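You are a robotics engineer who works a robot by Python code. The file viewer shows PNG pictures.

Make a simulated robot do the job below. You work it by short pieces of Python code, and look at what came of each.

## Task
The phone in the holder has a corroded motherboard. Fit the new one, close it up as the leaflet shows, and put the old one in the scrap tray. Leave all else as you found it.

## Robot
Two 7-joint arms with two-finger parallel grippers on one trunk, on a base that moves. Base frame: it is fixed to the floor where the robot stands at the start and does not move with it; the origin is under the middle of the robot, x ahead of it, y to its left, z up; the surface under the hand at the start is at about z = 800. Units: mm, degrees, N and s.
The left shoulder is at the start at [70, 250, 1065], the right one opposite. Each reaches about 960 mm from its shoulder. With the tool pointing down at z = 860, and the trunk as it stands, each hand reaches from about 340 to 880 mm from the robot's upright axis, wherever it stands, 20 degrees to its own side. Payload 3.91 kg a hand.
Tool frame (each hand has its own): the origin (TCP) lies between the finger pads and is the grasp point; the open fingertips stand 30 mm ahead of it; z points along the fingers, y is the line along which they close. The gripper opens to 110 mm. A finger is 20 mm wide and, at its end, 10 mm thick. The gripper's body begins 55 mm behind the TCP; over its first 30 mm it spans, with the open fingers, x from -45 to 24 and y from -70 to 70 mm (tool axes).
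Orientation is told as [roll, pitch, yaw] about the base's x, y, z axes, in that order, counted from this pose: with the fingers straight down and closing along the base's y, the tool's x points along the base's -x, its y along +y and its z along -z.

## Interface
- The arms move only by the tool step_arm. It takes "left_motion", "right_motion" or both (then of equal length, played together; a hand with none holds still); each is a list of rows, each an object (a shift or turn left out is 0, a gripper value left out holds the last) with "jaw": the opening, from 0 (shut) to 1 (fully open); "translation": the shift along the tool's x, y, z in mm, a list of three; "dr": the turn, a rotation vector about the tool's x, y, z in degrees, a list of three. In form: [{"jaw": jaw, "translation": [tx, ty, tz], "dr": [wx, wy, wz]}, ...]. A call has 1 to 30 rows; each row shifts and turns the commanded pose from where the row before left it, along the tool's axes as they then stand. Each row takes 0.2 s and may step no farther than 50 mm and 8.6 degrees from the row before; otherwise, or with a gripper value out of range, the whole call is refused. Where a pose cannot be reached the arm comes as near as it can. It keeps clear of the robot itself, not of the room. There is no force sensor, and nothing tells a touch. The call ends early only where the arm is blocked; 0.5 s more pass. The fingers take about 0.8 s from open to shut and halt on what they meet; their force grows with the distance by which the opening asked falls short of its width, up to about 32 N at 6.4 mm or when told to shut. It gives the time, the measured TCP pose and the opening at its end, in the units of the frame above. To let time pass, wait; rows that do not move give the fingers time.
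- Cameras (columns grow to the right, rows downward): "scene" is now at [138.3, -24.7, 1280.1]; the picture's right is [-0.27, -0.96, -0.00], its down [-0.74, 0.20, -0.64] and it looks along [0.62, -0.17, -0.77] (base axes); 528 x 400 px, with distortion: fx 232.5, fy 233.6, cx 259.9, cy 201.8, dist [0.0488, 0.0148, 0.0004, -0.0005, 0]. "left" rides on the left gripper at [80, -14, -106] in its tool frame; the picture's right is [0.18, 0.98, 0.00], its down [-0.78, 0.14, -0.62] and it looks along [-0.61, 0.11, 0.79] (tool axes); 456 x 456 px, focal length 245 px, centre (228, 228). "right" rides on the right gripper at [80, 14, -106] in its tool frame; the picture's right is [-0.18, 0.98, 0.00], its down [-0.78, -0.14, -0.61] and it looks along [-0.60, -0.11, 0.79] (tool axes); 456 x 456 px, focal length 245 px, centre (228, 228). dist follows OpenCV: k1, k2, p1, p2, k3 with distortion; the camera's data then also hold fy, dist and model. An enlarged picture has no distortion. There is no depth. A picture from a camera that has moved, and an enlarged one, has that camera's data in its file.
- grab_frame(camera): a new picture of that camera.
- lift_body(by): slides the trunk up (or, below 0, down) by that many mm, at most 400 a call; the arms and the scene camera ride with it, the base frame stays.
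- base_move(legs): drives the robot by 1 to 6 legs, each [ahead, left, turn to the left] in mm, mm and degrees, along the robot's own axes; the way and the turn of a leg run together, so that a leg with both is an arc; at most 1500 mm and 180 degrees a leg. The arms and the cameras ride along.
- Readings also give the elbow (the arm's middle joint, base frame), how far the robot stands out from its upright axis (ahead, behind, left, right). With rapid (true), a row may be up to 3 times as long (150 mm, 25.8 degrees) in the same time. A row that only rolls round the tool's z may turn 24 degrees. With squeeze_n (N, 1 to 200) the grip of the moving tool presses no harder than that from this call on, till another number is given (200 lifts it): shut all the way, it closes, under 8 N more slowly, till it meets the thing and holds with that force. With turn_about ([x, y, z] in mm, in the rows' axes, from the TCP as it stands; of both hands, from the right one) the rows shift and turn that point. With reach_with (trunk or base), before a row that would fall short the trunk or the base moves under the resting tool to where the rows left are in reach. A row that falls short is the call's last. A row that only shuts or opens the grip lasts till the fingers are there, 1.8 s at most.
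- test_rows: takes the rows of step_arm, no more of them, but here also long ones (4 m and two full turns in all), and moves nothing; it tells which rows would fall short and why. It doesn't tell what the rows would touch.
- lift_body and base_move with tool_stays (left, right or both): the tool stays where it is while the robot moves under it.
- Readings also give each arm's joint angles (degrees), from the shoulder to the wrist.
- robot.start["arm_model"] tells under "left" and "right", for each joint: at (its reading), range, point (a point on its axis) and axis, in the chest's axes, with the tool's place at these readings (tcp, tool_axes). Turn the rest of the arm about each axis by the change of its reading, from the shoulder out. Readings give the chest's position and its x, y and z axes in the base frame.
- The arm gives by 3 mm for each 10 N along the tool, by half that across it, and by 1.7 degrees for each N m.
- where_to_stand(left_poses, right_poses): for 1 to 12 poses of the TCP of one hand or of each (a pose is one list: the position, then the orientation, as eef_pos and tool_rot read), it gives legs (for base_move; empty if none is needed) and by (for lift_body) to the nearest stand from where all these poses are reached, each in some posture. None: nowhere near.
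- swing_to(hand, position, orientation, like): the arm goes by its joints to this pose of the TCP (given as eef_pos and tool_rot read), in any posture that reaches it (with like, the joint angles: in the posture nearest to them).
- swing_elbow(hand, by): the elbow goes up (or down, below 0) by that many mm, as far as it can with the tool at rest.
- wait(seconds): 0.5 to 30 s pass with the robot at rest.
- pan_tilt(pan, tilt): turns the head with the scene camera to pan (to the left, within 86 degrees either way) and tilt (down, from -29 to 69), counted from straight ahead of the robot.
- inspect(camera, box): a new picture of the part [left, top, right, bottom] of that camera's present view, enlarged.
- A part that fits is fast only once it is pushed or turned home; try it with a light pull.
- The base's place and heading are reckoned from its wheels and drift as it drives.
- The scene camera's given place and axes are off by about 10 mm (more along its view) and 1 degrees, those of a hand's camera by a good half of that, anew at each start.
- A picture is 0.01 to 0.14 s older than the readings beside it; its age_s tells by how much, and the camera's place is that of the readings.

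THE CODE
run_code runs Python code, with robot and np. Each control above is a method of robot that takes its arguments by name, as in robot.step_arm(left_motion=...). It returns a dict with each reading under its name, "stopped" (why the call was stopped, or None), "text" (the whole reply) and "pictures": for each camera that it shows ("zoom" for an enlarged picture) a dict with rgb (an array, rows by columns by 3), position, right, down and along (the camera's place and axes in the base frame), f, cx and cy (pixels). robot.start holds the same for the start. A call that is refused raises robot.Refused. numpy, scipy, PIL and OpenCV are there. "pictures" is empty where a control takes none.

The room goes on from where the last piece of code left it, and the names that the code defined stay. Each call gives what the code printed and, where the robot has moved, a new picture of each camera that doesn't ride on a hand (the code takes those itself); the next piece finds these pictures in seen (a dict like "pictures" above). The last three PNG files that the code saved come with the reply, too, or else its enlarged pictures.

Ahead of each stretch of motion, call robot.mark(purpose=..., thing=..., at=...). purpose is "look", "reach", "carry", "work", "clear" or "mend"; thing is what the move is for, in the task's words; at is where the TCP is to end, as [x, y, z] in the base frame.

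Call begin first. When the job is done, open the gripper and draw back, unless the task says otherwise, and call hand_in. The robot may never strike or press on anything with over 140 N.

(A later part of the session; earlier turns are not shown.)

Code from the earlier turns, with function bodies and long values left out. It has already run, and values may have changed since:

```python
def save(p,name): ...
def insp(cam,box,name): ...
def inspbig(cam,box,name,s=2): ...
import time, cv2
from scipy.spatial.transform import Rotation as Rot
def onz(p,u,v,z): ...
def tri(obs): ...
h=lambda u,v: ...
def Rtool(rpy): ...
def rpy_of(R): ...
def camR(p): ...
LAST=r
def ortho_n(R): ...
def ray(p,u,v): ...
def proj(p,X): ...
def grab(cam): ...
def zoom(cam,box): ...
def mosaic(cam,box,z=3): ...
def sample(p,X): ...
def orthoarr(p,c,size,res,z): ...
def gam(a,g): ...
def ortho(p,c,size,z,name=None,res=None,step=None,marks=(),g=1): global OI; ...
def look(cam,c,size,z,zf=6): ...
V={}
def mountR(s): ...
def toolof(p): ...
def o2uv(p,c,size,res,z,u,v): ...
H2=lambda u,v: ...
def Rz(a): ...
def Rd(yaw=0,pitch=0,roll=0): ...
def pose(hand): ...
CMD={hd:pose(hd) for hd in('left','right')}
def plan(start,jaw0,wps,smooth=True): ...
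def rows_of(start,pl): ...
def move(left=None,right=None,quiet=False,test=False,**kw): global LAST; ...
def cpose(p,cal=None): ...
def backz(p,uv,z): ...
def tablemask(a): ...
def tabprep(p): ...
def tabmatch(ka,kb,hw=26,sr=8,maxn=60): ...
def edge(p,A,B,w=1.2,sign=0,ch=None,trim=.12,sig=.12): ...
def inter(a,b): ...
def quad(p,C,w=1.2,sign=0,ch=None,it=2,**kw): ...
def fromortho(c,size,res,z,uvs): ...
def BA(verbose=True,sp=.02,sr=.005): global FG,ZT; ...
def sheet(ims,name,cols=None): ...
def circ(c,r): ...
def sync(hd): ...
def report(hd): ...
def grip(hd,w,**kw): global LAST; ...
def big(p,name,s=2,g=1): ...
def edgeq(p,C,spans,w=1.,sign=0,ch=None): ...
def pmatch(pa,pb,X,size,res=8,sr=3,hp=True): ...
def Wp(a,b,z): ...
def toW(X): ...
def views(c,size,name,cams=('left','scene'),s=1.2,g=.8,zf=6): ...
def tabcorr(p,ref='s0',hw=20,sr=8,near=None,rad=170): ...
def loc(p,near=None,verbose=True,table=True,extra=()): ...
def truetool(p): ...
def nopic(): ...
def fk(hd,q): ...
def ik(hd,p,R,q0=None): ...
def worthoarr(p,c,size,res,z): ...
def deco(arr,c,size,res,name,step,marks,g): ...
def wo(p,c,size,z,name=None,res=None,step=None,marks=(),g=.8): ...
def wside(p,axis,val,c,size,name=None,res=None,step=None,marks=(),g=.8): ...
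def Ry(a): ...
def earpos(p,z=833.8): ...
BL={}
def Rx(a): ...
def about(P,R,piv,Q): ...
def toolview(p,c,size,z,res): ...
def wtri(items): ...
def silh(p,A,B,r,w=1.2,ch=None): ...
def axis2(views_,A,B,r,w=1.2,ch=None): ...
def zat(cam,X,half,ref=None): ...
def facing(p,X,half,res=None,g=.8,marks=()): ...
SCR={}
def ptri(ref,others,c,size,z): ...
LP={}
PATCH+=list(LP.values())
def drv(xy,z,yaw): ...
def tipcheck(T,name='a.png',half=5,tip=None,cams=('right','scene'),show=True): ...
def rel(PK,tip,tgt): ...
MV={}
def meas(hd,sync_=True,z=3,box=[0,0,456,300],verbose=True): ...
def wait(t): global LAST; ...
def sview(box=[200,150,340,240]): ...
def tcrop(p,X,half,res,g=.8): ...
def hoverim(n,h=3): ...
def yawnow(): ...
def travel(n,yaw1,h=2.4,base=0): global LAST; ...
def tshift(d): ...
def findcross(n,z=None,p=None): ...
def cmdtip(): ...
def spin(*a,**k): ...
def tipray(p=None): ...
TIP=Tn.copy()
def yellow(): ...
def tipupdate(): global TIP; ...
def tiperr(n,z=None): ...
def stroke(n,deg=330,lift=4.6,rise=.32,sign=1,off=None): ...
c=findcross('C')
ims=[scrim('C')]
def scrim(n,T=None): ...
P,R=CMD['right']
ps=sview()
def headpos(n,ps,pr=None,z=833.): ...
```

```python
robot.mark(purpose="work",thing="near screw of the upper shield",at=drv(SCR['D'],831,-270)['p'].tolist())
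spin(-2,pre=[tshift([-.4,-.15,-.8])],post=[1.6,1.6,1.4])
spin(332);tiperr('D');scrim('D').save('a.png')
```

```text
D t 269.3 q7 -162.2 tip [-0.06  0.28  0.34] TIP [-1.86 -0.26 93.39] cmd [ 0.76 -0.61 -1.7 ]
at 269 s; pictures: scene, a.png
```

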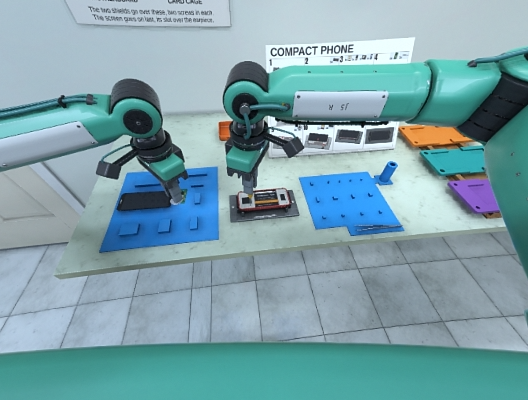

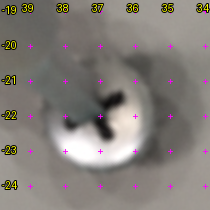

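```python
robot.mark(purpose="reach",thing="upper shield, with the suction cup",at=Wp(-11,49.3,874).tolist())
P,R=CMD['right']
move(right=[dict(p=P+[0,0,25],v=60),dict(p=Wp(10,-60,965),R=Rd(yaw=25)),dict(p=Wp(25,-170,965),R=Rd(yaw=-10))],
     left=[dict(t=.8),dict(p=Wp(-10,75,897),R=Rd(yaw=-90),v=120),dict(p=Wp(-11,49.3,884),v=60)])
o,R=meas('left')
pl=MV['left']
sheet([wo(pl,(0,35),(70,80),830.8,res=7),toolview(pl,(0,0),(40,40),43.5,10)],'a.png')
```

```text
left at [ 505.69 -182.9   881.13] rpy [  0.31   0.14 -83.57] err [-0.93 -2.88 -2.87] [ 0.17 -0.29 -0.27] | read-cam [-0.94  1.97  1.41] w 18.4 q [82, 23, -81, 108, 84, -98, 1]
right at [ 565.9  -394.74  964.96] rpy [ 0.41  0.29 -3.32] err [-2.07 -1.12 -0.04] [ 0.42  0.26 -0.03] | read-cam [0.06 0.45 0.8 ] w 12.6 q [101, 43, -92, 104, -80, 93, -115]
meas left [-11.47  48.92 883.21] err [-0.47 -0.38 -0.79] [ 0.11 -0.37 -0.21]
at 273 s; pictures: scene, a.png
```

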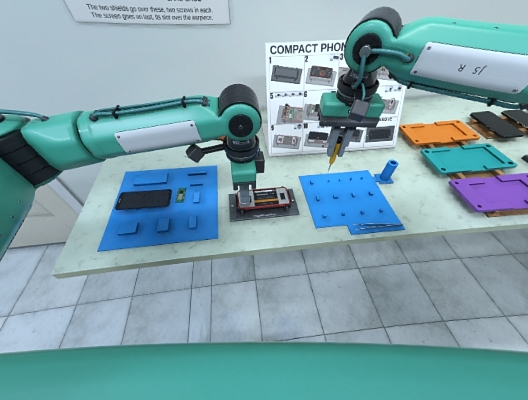

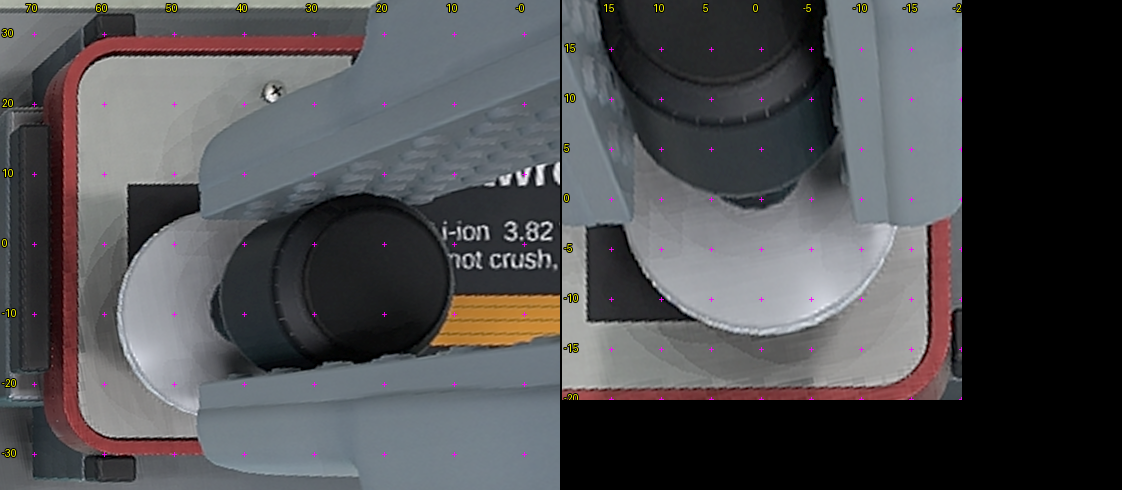

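```python
robot.mark(purpose="work",thing="upper shield",at=Wp(-9.5,49.4,878).tolist())
RL=Rd(yaw=-90)
move(left=[dict(p=Wp(-9.5,49.4,877),R=RL,v=30),dict(p=Wp(-9.5,49.4,871.5),v=15),dict(t=.3),dict(p=Wp(-9.5,49.4,877.5),v=8)])
views(Wp(0,25,833),(70,90,10),'a.png')
```

```text
left at [ 506.36 -180.41  874.83] rpy [  0.03   0.16 -83.29] err [-1.74 -0.66 -2.67] [ 0.16 -0.01  0.01] | read-cam [-0.31  0.57  1.31] w 18.4 q [81, 23, -81, 107, 84, -98, 0]
at 275 s; pictures: scene, a.png
```

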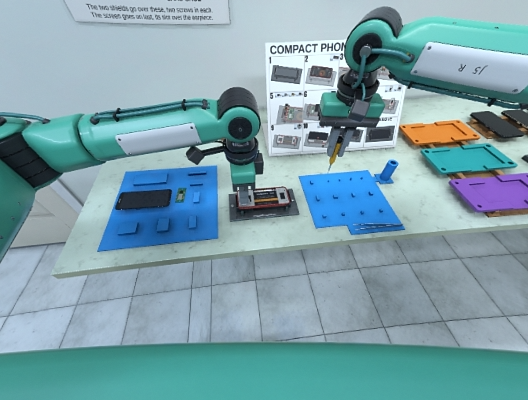

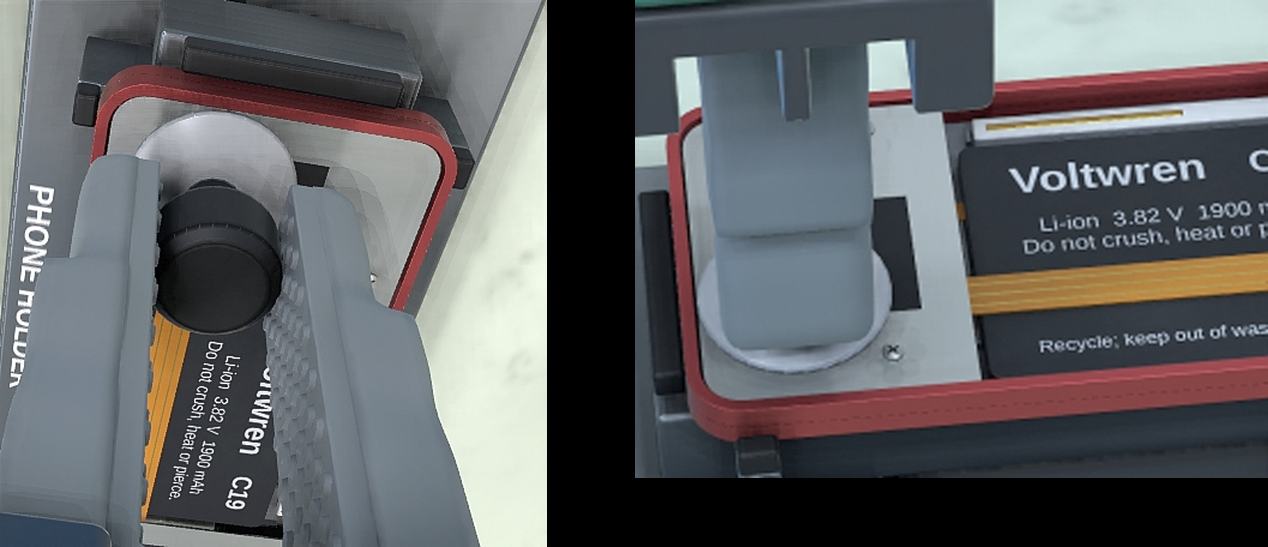

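```python
o,R=meas('left',False);ps=sview()
for nm in('volt','c19','rec','pad1b','pad2'):
    k,X,sz=LP[nm];Y,c=pmatch(V[k],ps,X,sz,sr=4);print(nm,toW(Y)-toW(X),round(c,2))
sheet([wo(ps,(0,30),(70,80),830.8,res=7),wo(V['s15'],(0,30),(70,80),830.8,res=7)],'a.png')
```

```text
meas left [ -9.62  50.25 876.78] err [-0.12  0.85 -0.72] [ 0.14 -0.1   0.04]
volt [ 1.65 -0.22  0.  ] 0.99
c19 [ 1.27 -0.19  0.  ] 0.98
rec [ 1.56 -0.25  0.  ] 0.95
pad1b [ 1.84 -0.27  0.  ] 0.99
pad2 [ 1.07 -0.13  0.  ] 1.0
at 275 s; pictures: a.png
```

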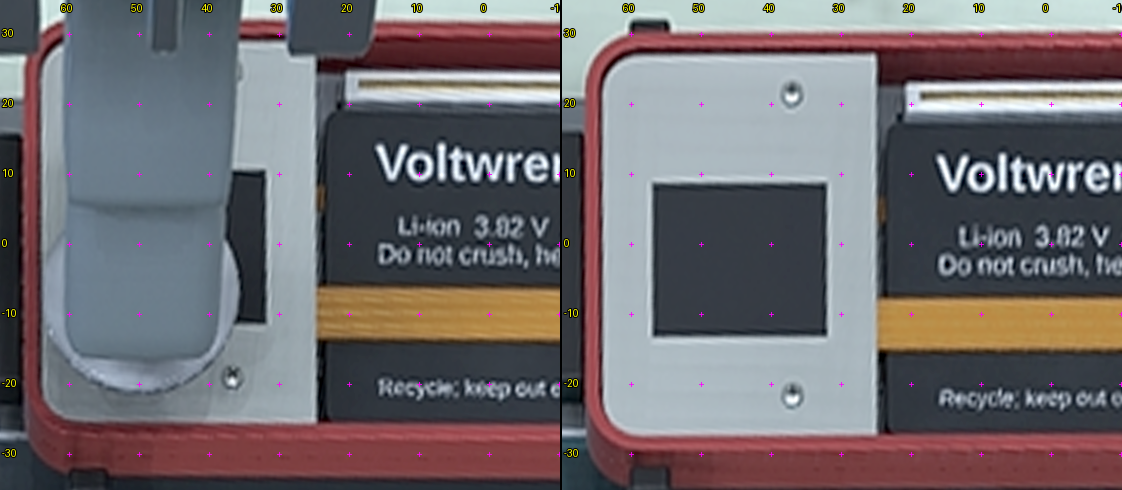

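```python
robot.mark(purpose="carry",thing="screwdriver",at=Wp(55.6,-365.1,897).tolist())
tipupdate()
ax=np.array([TIP[0],TIP[1],85.]);ax/=np.linalg.norm(ax)
Qf=Rot.align_vectors([[0,0,1]],[ax])[0].as_matrix()
RS=Rd(yaw=-90)@Qf
def dst(z): return dict(p=Wp(55.6,-365.1,z)-RS@TIP,R=RS)
move(left=[dict(p=Wp(-9.5,49.4,874.0),v=10)],right=[dict(p=Wp(45,-290,975),R=Rd(yaw=-60)),dict(**dst(880)),dict(**dst(868),v=50)])
o,R=meas('right',False);print(toW(o+R@TIP),toW(o+R@[TIP[0]*.4,TIP[1]*.4,42]))
sheet([big(zat('right',Wp(55.6,-365.1,865),22),None,.9),big(zat('scene',Wp(55.6,-365.1,875),35),None,1)],'a.png')
```

```text
left at [ 506.19 -181.08  872.43] rpy [  0.32   0.14 -83.29] err [-1.91 -1.34 -1.57] [ 0.17 -0.3   0.01] | read-cam [0.66 0.35 0.91] w 18.4 q [82, 23, -81, 108, 84, -98, 0]
right at [ 616.41 -586.24  959.41] rpy [ -0.15   2.04 -83.52] err [-4.77 -2.14 -2.03] [ 0.15 -0.04 -0.22] | read-cam [ 2.95 -0.76 -0.64] w 12.6 q [102, 57, -95, 91, -81, 94, -63]
meas right [  53.43 -366.28  960.49] err [-2.2  -0.9  -0.95] [ 0.14 -0.08 -0.29]
[  53.53 -365.77  867.05] [  53.46 -365.91  918.47]
at 278 s; pictures: scene, a.png
```

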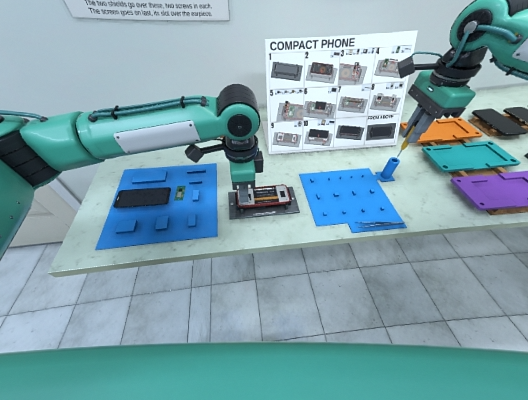

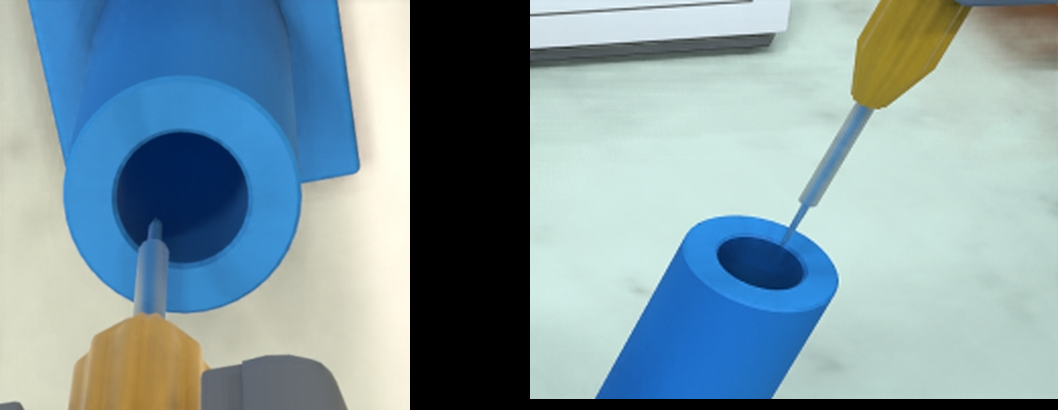

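```python
CMD['right']=(o,CMD['right'][1])
move(right=[dict(**dst(850),v=50),dict(**dst(804.3),v=60)],quiet=True)
o,R=meas('right',False);print(toW(o+R@TIP))
robot.mark(purpose="clear",thing="screwdriver",at=Wp(55,-365,960).tolist())
RH3=Rd(yaw=-90,roll=62);PH3=Wp(0,-8,844.6)
P=CMD['right'][0]
move(right=[dict(jaw=10,t=.2),dict(jaw=32,t=.4),dict(p=P+[0,0,58],v=110)],quiet=True)
robot.mark(purpose="reach",thing="phone frame",at=PH3.tolist())
move(right=[dict(p=Wp(40,-290,965),R=Rd(yaw=-90,roll=10)),dict(p=Wp(10,-130,925),R=Rd(yaw=-90,roll=45),jaw=76),dict(p=Wp(0,-30,868),R=RH3,v=110)])
o,R=meas('right')
sheet([big(zat('scene',Wp(55.6,-365.1,875),60),None,1),big(zat('scene',Wp(0,0,860),90),None,1)],'a.png')
```

```text
meas right [  56.48 -365.56  897.4 ] err [ 0.84 -0.18 -0.33] [ 0.24  0.16 -0.26]
[  56.18 -364.89  803.97]
right at [ 525.96 -257.36  867.13] rpy [ -0.73  62.56 -84.21] err [-0.84  0.14 -0.87] [ 0.52  0.4  -0.26] | read-cam [1.4  0.77 0.63] w 75.1 q [72, 47, -84, 108, -53, 43, -61]
meas right [  1.24 -29.12 869.58] err [1.24 0.88 1.58] [ 0.42  0.25 -0.32]
at 286 s; pictures: scene, a.png
```

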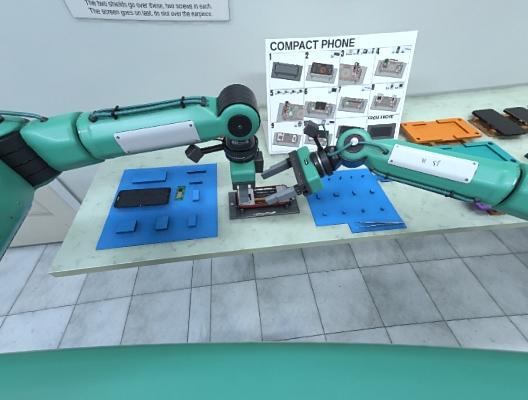

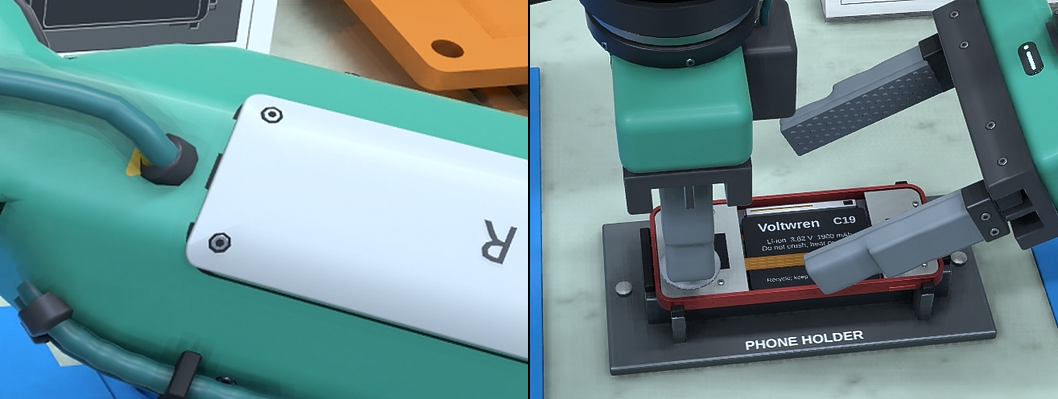

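```python
move(right=[dict(p=Wp(0,-12,851),R=RH3,v=60),dict(p=PH3,jaw=68,v=30)],quiet=True)
grip('right',0,squeeze_n=25)
robot.mark(purpose="work",thing="upper shield",at=Wp(-9.5,49.4,879).tolist())
move(left=[dict(t=.2),dict(p=Wp(-9.5,49.0,878.5),t=1.0)],right=[dict(p=PH3-[0,0,2.5],t=.6)])
def rises(names=('volt','c19','rec','pad1b','pad1c','pad2')):
    ps=sview()
    for nm in names:
        k,X,sz=LP[nm];Y,c=pmatch(V[k],ps,X,sz,sr=6);print(nm,(toW(Y)-toW(X))[:2],round(c,2),end='; ')
    return ps
ps=rises();wo(ps,(0,10),(70,120),830.8,'a.png',res=7)
```

```text
right at [ 521.7  -234.52  842.88] rpy [ -0.15  61.96 -83.21] err [-2.53  1.13 -1.72] [-0.05  0.07  0.23] | read-cam [ 1.55 -1.98  0.59] w 58.7 q [71, 44, -85, 107, -55, 40, -61]
left at [ 506.65 -179.52  876.24] rpy [ -0.04   0.06 -83.37] err [-1.5   0.62 -2.26] [ 0.06  0.04 -0.07] | read-cam [ 0.3  -1.81  0.6 ] w 18.4 q [82, 23, -80, 107, 84, -98, 0]
right at [ 521.95 -235.23  844.82] rpy [ -0.16  62.21 -83.14] err [-2.28  0.42  2.72] [0.2  0.1  0.31] | read-cam [ 1.5  -1.47 -1.26] w 58.7 q [70, 44, -85, 106, -55, 40, -61]
volt [ 0.04 -0.11] 0.98; c19 [0.09 0.  ] 0.97; rec [0.99 2.05] 0.31; pad1b [ 1.64 -0.53] 0.99; pad1c [ 1.25 -0.47] 1.0; pad2 [0.5  0.22] 0.91;
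at 290 s; pictures: scene, a.png
```

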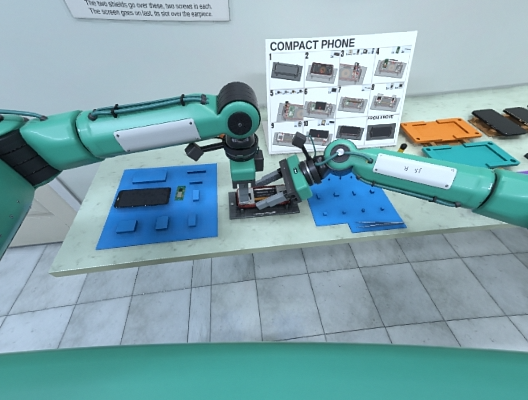

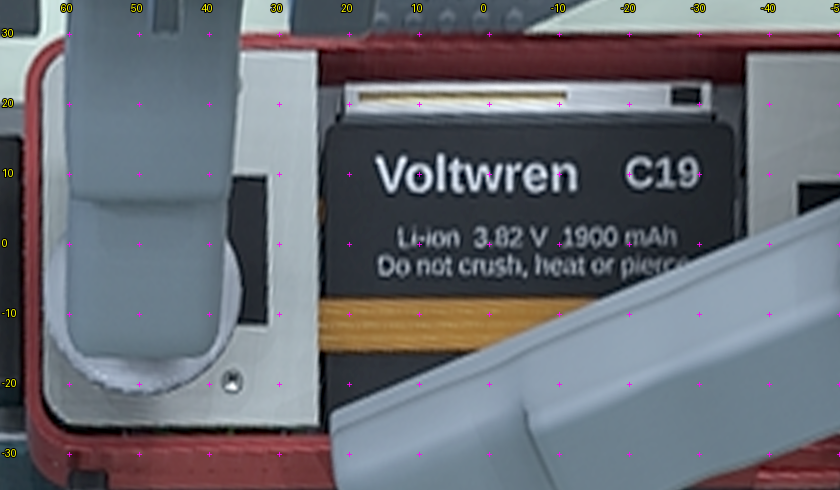

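```python
move(left=[dict(p=Wp(-9.5,49.0,880.5),t=.6)])
o,R=meas('left',False)
ps=rises(('volt','pad1b','pad1c'));sheet([wo(ps,(0,35),(70,70),830.8,res=7),big(zat('right',Wp(0,37,833),32),None,1.1)],'a.png')
```

```text
left at [ 507.28 -180.9   878.42] rpy [  0.05   0.02 -83.17] err [-0.86 -0.76 -2.08] [ 0.03 -0.04  0.13] | read-cam [0.47 0.47 3.12] w 18.4 q [82, 23, -80, 107, 84, -99, 0]
meas left [-10.23  50.1  880.71] err [-0.73  1.1   0.21] [ 0.12 -0.14  0.1 ]
volt [ 0.16 -0.24] 0.98; pad1b [ 5.05 -0.68] 0.99; pad1c [ 5.37 -0.63] 1.0;
at 291 s; pictures: scene, a.png
```

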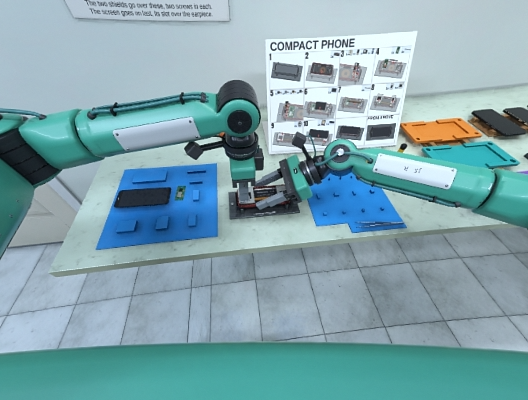

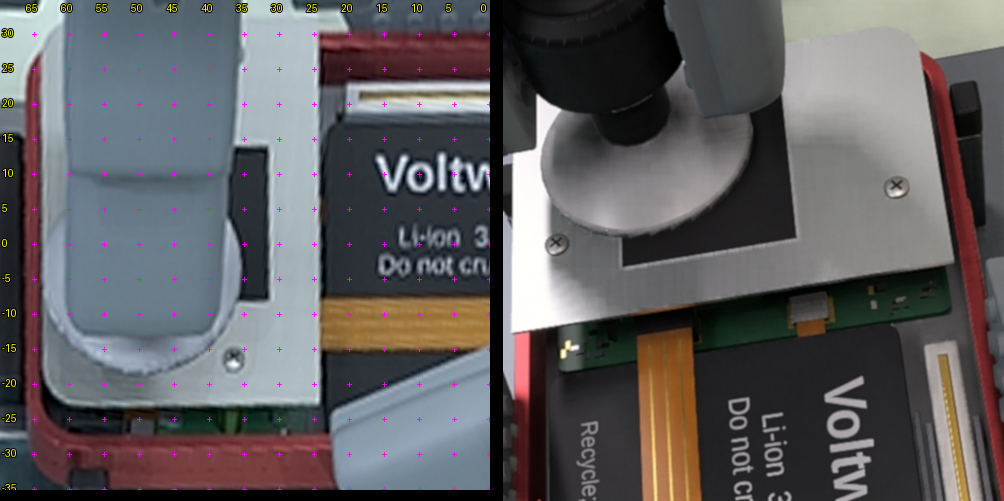

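```python
CMD['left']=(o,CMD['left'][1])
V['l_sh1']=MV['left']
cupoff1=np.array([-10.2,50.1])-np.array([0,44.0])
tg=BL['sh1'][:2]+cupoff1+[-1.5,0]
robot.mark(purpose="carry",thing="upper shield with its screws",at=Wp(*tg,854).tolist())
RH4=Rd(yaw=-90,roll=66);PH4=Wp(-.5,-39.5,823.8)-RH4@[-10,0,30];print(toW(PH4))
move(left=[dict(p=Wp(-10.2,50.1,895),v=40),dict(p=Wp(-15,80,900),v=90),dict(p=Wp(tg[0],tg[1]-15,885),v=130),dict(p=Wp(*tg,864),v=50)],
     right=[dict(p=PH3,t=.3),dict(jaw=73,t=.5),dict(p=PH3+[0,0,8],t=.3),dict(p=PH4+[0,0,9],R=RH4,v=70)])
o,R=meas('left',False);pl=MV['left'];meas('right')
ps=mosaic('scene',[110,170,230,260],6);loc(ps)
sheet([wo(pl,BL['sh1'][:2],(70,70),820.5,res=7),big(zat('scene',Wp(*BL['sh1'][:2],818),35),None,1.2)],'a.png')
V['r_open1']=look('right',Wp(0,35,0),(70,70),828);V['r_open1']['delta']=MV['right']['delta'];wo(V['r_open1'],(0,35),(66,70),828,'b.png',res=12)
```

```text
[ -0.5  -62.84 845.14]
left at [442.02  19.06 862.76] rpy [  0.02   0.06 -83.17] err [ 0.16 -2.01 -1.24] [ 0.06 -0.01  0.13] | read-cam [-0.17 -0.6   0.88] w 18.4 q [77, 55, -77, 129, 85, -96, -11]
right at [ 528.05 -290.73  854.24] rpy [  0.14  65.98 -83.21] err [-2.08 -0.56  0.1 ] [-0.01 -0.06 -0.04] | read-cam [ 1.4   0.94 -1.07] w 73.6 q [66, 51, -80, 106, -47, 45, -70]
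meas left [-51.52 255.21 863.22] err [ 0.34 -1.37 -0.78] [ 0.06 -0.02  0.13]
meas right [ -1.47 -62.3  855.04] err [-0.97  0.54  0.9 ] [-0.2  -0.31 -0.23]
loc scene [ 0.25  0.54  0.02  0.01 -0.02  0.02] sd [0.44 0.57 0.7 ] n 7 0 rms 0.30
at 295 s; pictures: scene, a.png, b.png
```

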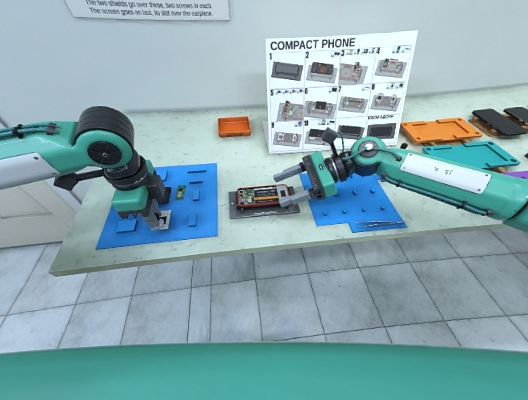

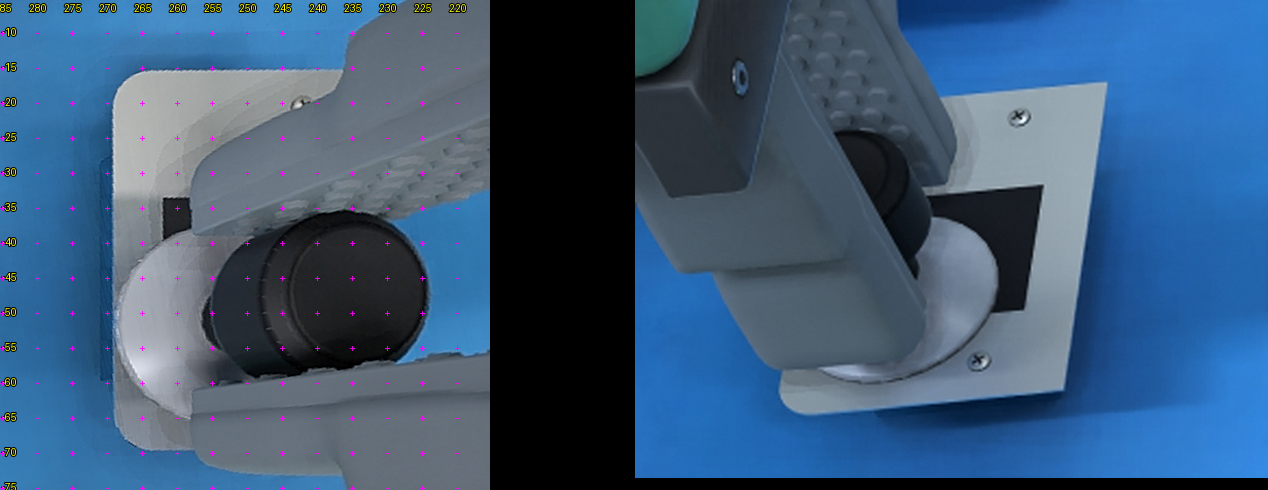

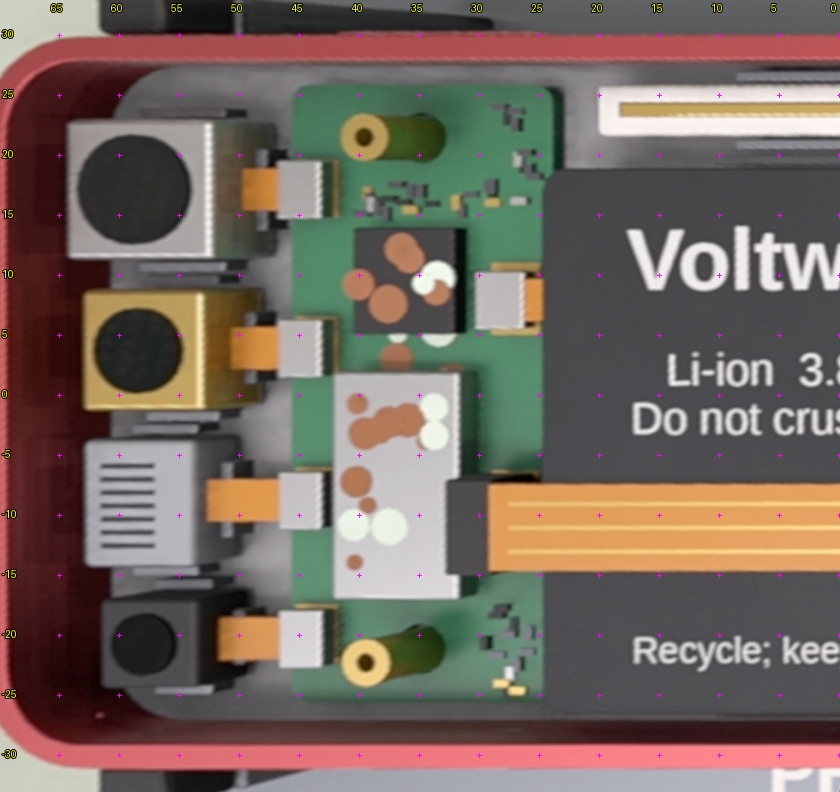

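```python
CMD['left']=(o,CMD['left'][1])
c=np.array([-50.7,255.5])
Pc=Wp(*c,846.8)
move(left=[dict(p=Wp(*c,856),v=30),dict(p=Pc,v=15)],quiet=True)
robot.mark(purpose="work",thing="suction cup: peel it off the upper shield",at=Pc.tolist())
piv=Wp(c[0]+13,c[1],803.4)
move(left=[dict(**about(Pc,RL,piv,Ry(a)),w=10) for a in(4,8,12)])
o,R=meas('left',False);pl=MV['left']
sheet([wo(pl,BL['sh1'][:2],(70,70),810.4,res=7),big(zat('scene',Wp(*BL['sh1'][:2],818),35),None,1.2)],'a.png')
```

```text
left at [451.15  19.72 853.1 ] rpy [-11.55   0.07 -83.1 ] err [-1.23 -1.5   4.55] [ 0.12 -0.44  0.2 ] | read-cam [0.1  0.74 1.54] w 18.5 q [76, 53, -77, 120, 94, -99, -16]
meas left [-41.91 254.35 853.94] err [-0.51 -1.15  5.38] [ 0.07 -0.45  0.2 ]
at 298 s; pictures: scene, a.png
```

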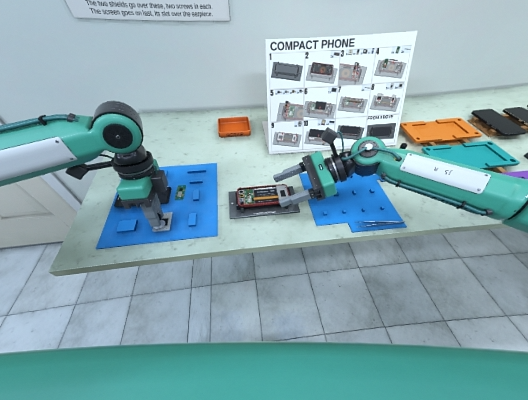

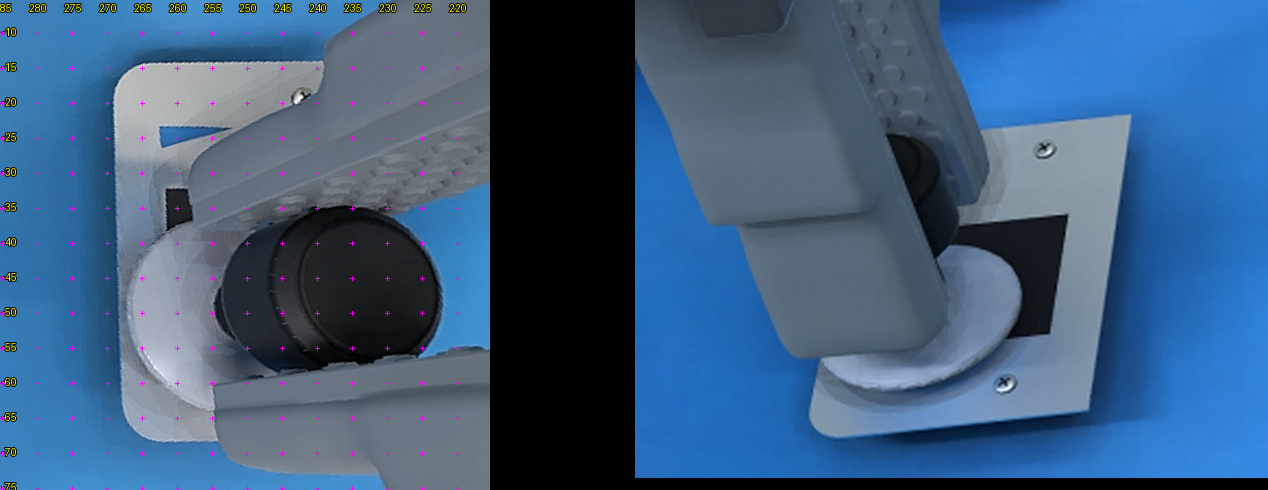

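```python
move(left=[dict(**about(Pc,RL,piv,Ry(a)),w=10) for a in(15.5,19)])
o,R=meas('left',False);pl=MV['left']
sheet([wo(pl,BL['sh1'][:2],(70,70),810.4,res=7),big(zat('scene',Wp(*BL['sh1'][:2],818),35),None,1.2)],'a.png')
```

```text
left at [456.51  20.59 853.63] rpy [-18.93  -0.09 -83.14] err [-1.37 -1.28  4.96] [-0.09 -0.08  0.16] | read-cam [ 1.65 -1.33  1.12] w 18.5 q [75, 51, -77, 115, 100, -101, -18]
meas left [-35.68 254.95 853.71] err [ 0.18 -0.55  5.05] [-0.09 -0.07  0.17]
at 299 s; pictures: scene, a.png
```

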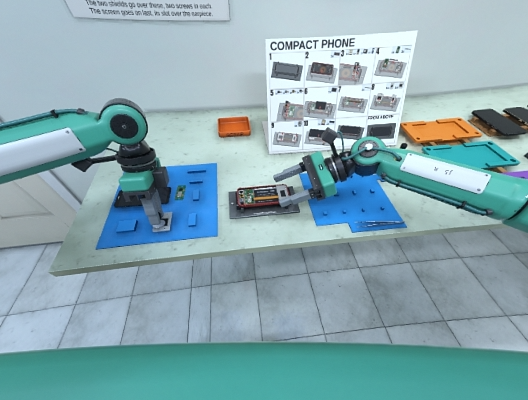

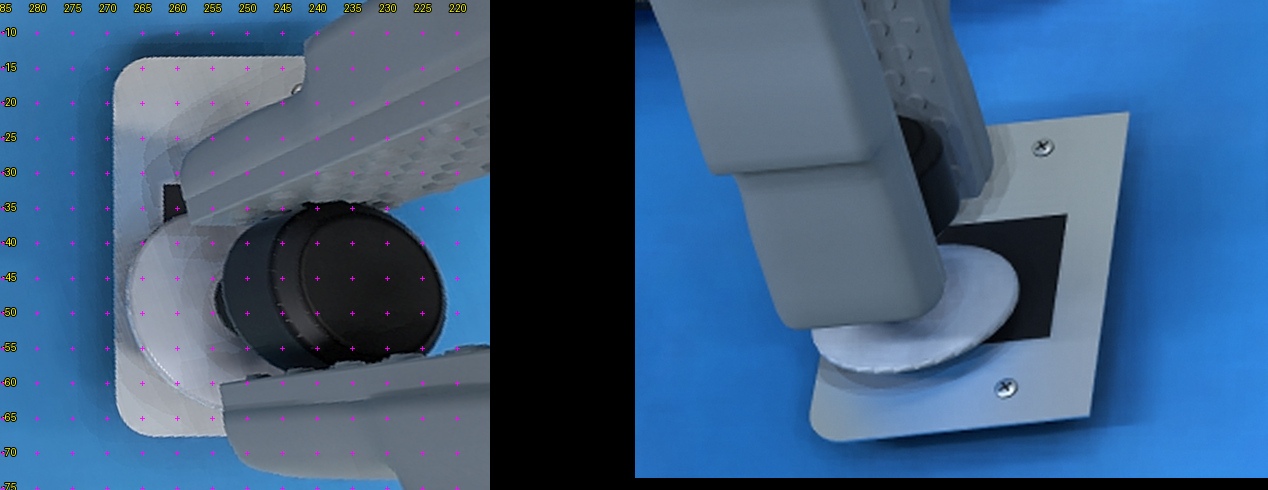

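```python
robot.mark(purpose="clear",thing="suction cup",at=(CMD['left'][0]+[0,0,22]).tolist())
move(left=[dict(p=CMD['left'][0]+[0,0,7],v=15),dict(p=CMD['left'][0]+[0,0,22],v=40)],right=[dict(p=PH4,R=RH4,v=20)],quiet=True)
o,R=meas('right',False)
for s_ in(1,-1): print([toW(o+R@[x,s_*30.3,30]) for x in(-10,10)])
big(zat('scene',Wp(*BL['sh1'][:2],818),35),'a.png',1)
```

```text
meas right [ -0.07 -63.48 845.2 ] err [ 0.43 -0.64  0.07] [-0.14  0.09  0.03]
[array([ 30.18, -40.17, 823.76]), array([ 30.2 , -31.99, 842.01])]
[array([-30.42, -40.21, 823.86]), array([-30.4 , -32.03, 842.11])]
at 301 s; pictures: scene, a.png
```

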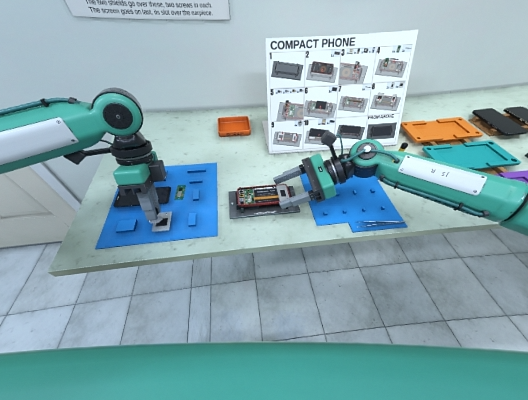

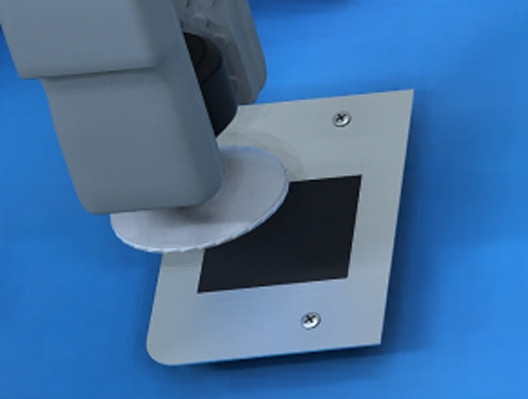

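```python
robot.mark(purpose="reach",thing="lower shield, with the suction cup",at=Wp(-5.5,-49.2,874).tolist())
move(left=[dict(p=Wp(-30,200,897),R=RL),dict(p=Wp(-5.5,-35,897)),dict(p=Wp(-5.5,-49.2,893),v=80),dict(p=Wp(-5.5,-49.2,882),v=50)],right=[dict(jaw=55,t=.6),dict(jaw=0,t=.4)],quiet=True)
print(LAST['right_width'])
PATCH[:]=[q for q in PATCH if not any(q is LP[k] for k in LP if k.startswith('pad1'))]
o,R=meas('left',False);pl=MV['left']
V['l_open1']=look('left',Wp(0,10,0),(70,90),828);V['l_open1']['delta']=pl['delta']
sheet([toolview(pl,(0,0),(40,40),43.5,10),big(zat('right',Wp(0,-50,833),32),None,1.)],'a.png')
```

```text
59.5
meas left [ -5.55 -48.42 883.3 ] err [-0.05  0.78  1.3 ] [-0.39  0.01  0.26]
at 307 s; pictures: scene, a.png
```

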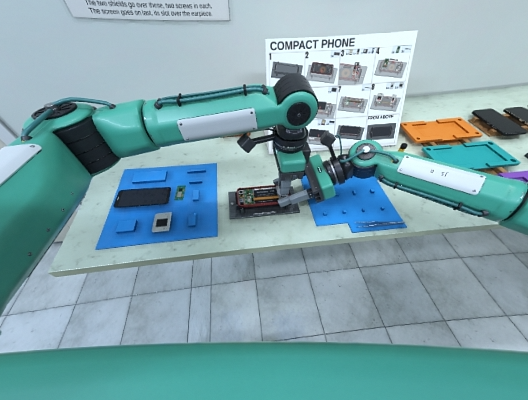

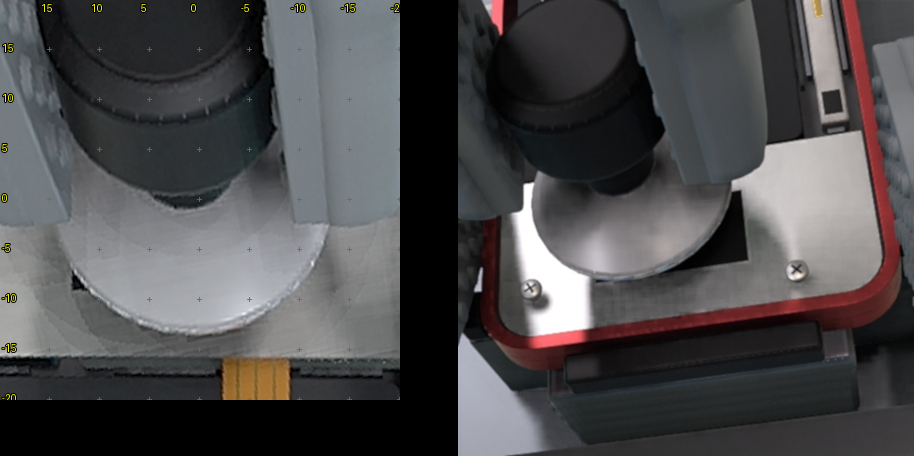

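```python
robot.mark(purpose="work",thing="lower shield",at=Wp(-5.5,-49.2,879).tolist())
move(left=[dict(p=Wp(-5.5,-49.2,875),v=30),dict(p=Wp(-5.5,-49.2,870.3),v=15),dict(t=.3),dict(p=Wp(-5.5,-49.2,873),v=12),dict(p=Wp(-5.5,-49.2,878.3),v=6)],right=[dict(t=.8),dict(p=PH4-[0,0,2.5],t=.6)],quiet=True)
o,R=meas('left',False)
sheet([big(zat('left',Wp(0,-40,833),32),None,1.1),big(zat('right',Wp(0,-50,833),32),None,1.1)],'a.png')
```

```text
meas left [ -5.06 -47.89 879.26] err [0.44 1.31 0.96] [-0.42 -0.01  0.18]
at 311 s; pictures: scene, a.png
```

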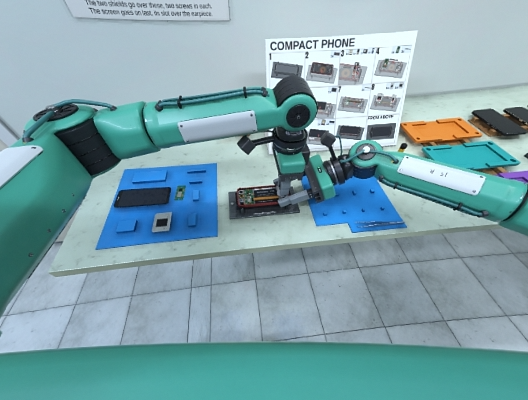

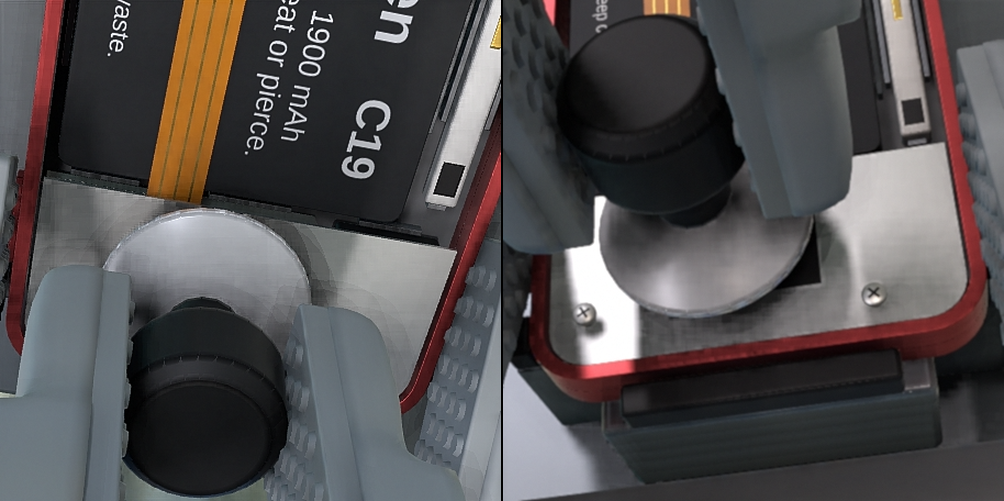

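```python
meas('right',False);pl=MV['left']
pr=zat('right',Wp(0,-50,833),32,MV['right']);pl2=zat('left',Wp(0,-40,833),32,pl)
zc=toW(o)[2]-43.4
sheet([wo(pl2,(-5,-45),(36,40),zc,res=10),wo(pr,(-5,-52),(36,40),zc,res=10),wo(pl2,(15,-42),(30,26),830.8,res=12),wo(pr,(15,-52),(30,36),830.8,res=12)],'a.png',2)
```

```text
meas right [  0.17 -62.91 845.05] err [ 0.67 -0.07  2.41] [0.33 0.26 0.17]
at 314 s; pictures: a.png
```

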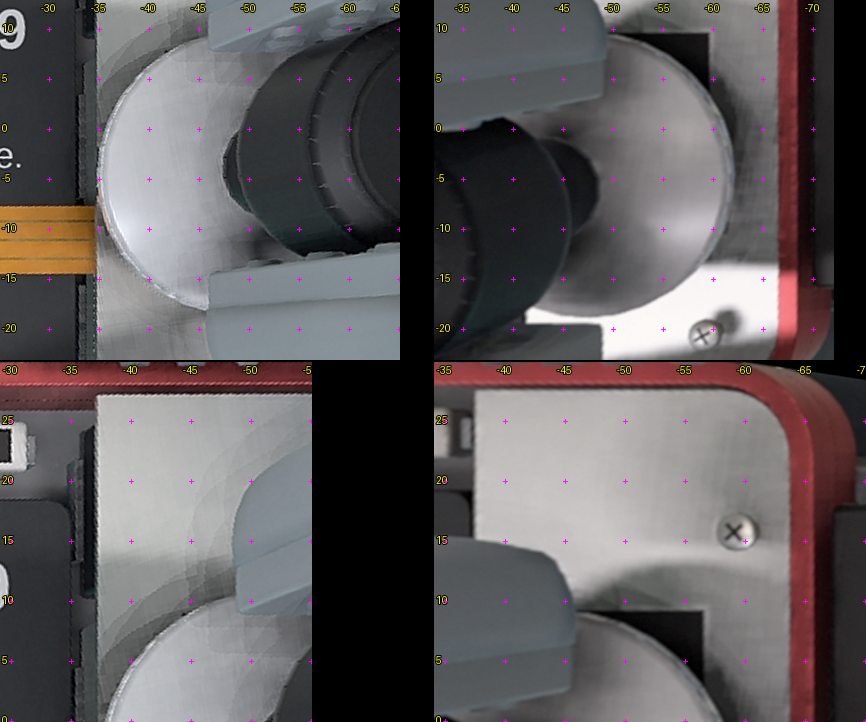

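```python
robot.mark(purpose="work",thing="lower shield",at=Wp(-4.5,-50.8,879).tolist())
c=(-4.5,-50.75)
move(left=[dict(p=Wp(*c,876),t=.4),dict(p=Wp(*c,869.8),v=12),dict(t=.3)],quiet=True)
o,R=meas('left',False)
pr=zat('right',Wp(0,-50,833),32,MV['right']);pl2=zat('left',Wp(0,-40,833),32,MV['left'])
sheet([wo(pl2,(-5,-45),(36,40),830.9,res=10),wo(pr,(-5,-52),(36,40),830.9,res=10)],'a.png',2)
move(left=[dict(p=Wp(*c,873),v=12),dict(p=Wp(*c,878.3),v=6)],quiet=True)
o,R=meas('left',False)
sheet([big(zat('left',Wp(0,-40,833),32),None,1.),big(zat('right',Wp(0,-50,833),32),None,1.)],'b.png')
```

```text
meas left [ -4.72 -49.24 873.26] err [-0.22  1.51  3.46] [-0.42  0.1   0.14]
meas left [ -5.32 -49.31 879.53] err [-0.82  1.44  1.23] [-0.41 -0.    0.17]
at 320 s; pictures: scene, a.png, b.png
```

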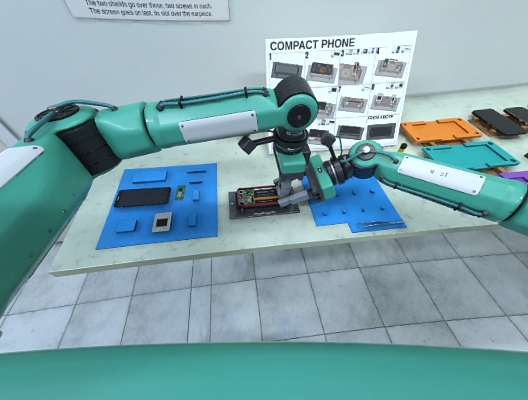

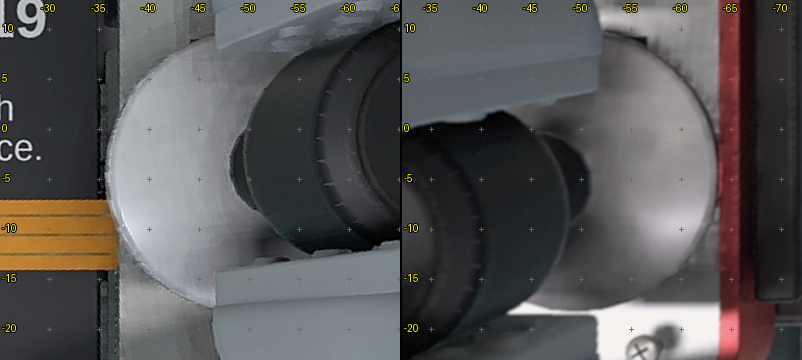

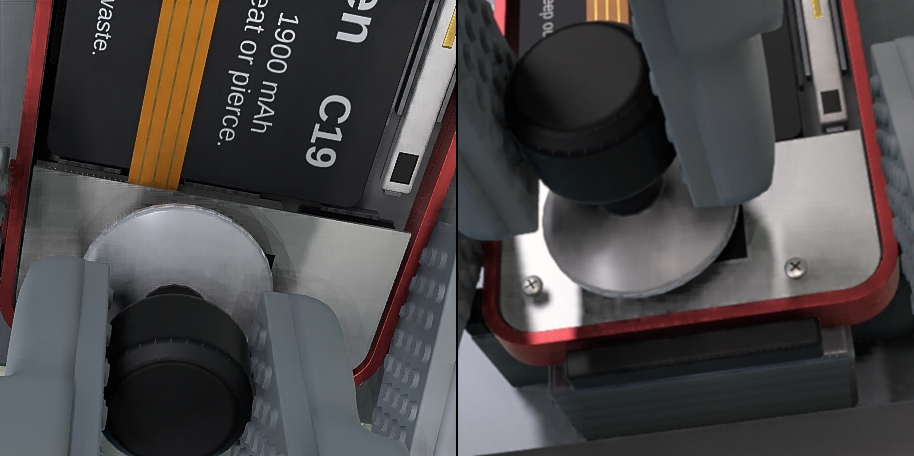

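```python
c=(-4.5,-51.6)
move(left=[dict(p=Wp(*c,876),t=.4),dict(p=Wp(*c,869.8),v=12),dict(t=.3)],quiet=True)
o,R=meas('left',False)
pr=zat('right',Wp(0,-50,833),32,MV['right']);pl2=zat('left',Wp(0,-40,833),32,MV['left'])
sheet([wo(pl2,(-5,-45),(36,40),830.9,res=10),wo(pr,(-5,-52),(36,40),830.9,res=10)],'a.png',2)
move(left=[dict(p=Wp(*c,873),v=12),dict(p=Wp(*c,878.3),v=6)],quiet=True)
o,R=meas('left',False)
sheet([big(zat('left',Wp(0,-40,833),32),None,1.),big(zat('right',Wp(0,-50,833),32),None,1.)],'b.png')
```

```text
meas left [ -4.55 -50.28 873.75] err [-0.05  1.32  3.95] [-0.63 -0.03  0.21]
meas left [ -4.5  -50.04 879.88] err [-0.    1.56  1.58] [-0.47  0.07  0.18]
at 328 s; pictures: scene, a.png, b.png
```

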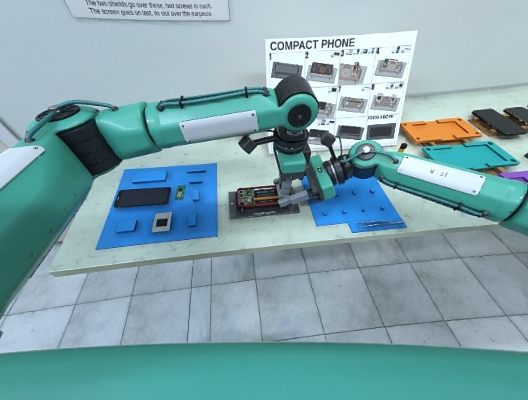

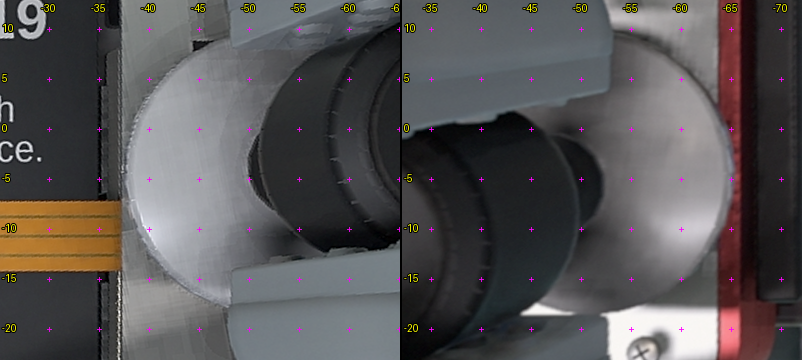

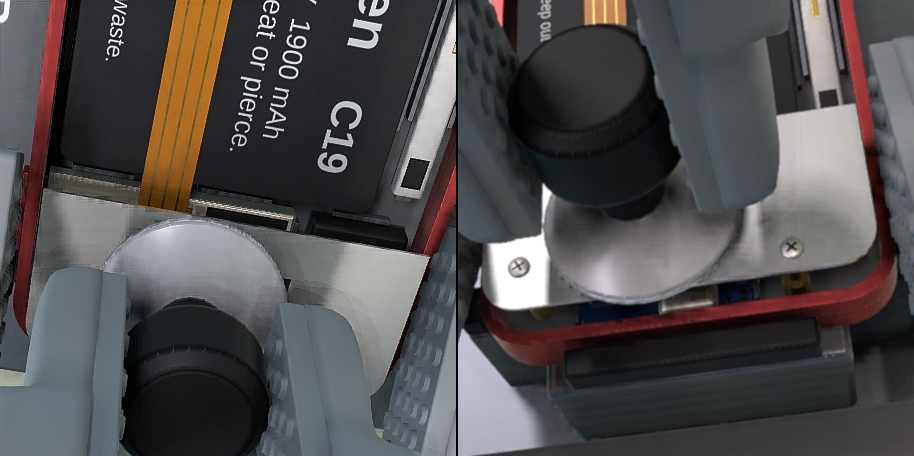

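```python
CMD['left']=(o,CMD['left'][1])
PATCH[:]=[q for q in PATCH if q is not LP['pad2']]
tg=np.array([-48.6,178.9])
robot.mark(purpose="carry",thing="lower shield with its screws",at=Wp(*tg,854).tolist())
move(left=[dict(p=Wp(-4.5,-50,890),v=30),dict(p=Wp(-4.5,-35,900),v=60),dict(p=Wp(-10,80,900),v=130),dict(p=Wp(tg[0],tg[1]-10,880),v=120),dict(p=Wp(*tg,864),v=50)],right=[dict(p=PH4-[0,0,.7],t=.5)],quiet=True)
o,R=meas('left',False);pl=MV['left'];meas('right',False)
zc=toW(o)[2]-43.4
sheet([wo(pl,BL['sh2'][:2],(70,60),zc,res=7),big(zat('scene',Wp(*BL['sh2'][:2],818),35),None,1.2)],'a.png')
V['r_open2']=look('right',Wp(0,0,0),(70,140),828);V['r_open2']['delta']=MV['right']['delta'];wo(V['r_open2'],(0,0),(64,136),829,'b.png',res=9)
V['s_open2']=sview();wo(V['s_open2'],(0,0),(64,136),829,'c.png',res=8)
```

```text
meas left [-48.13 178.67 863.84] err [ 0.47 -0.23 -0.16] [-0.11  0.19  0.22]
meas right [  0.05 -62.62 845.04] err [0.55 0.22 0.6 ] [0.15 0.22 0.17]
at 336 s; pictures: scene, a.png, b.png, c.png
```

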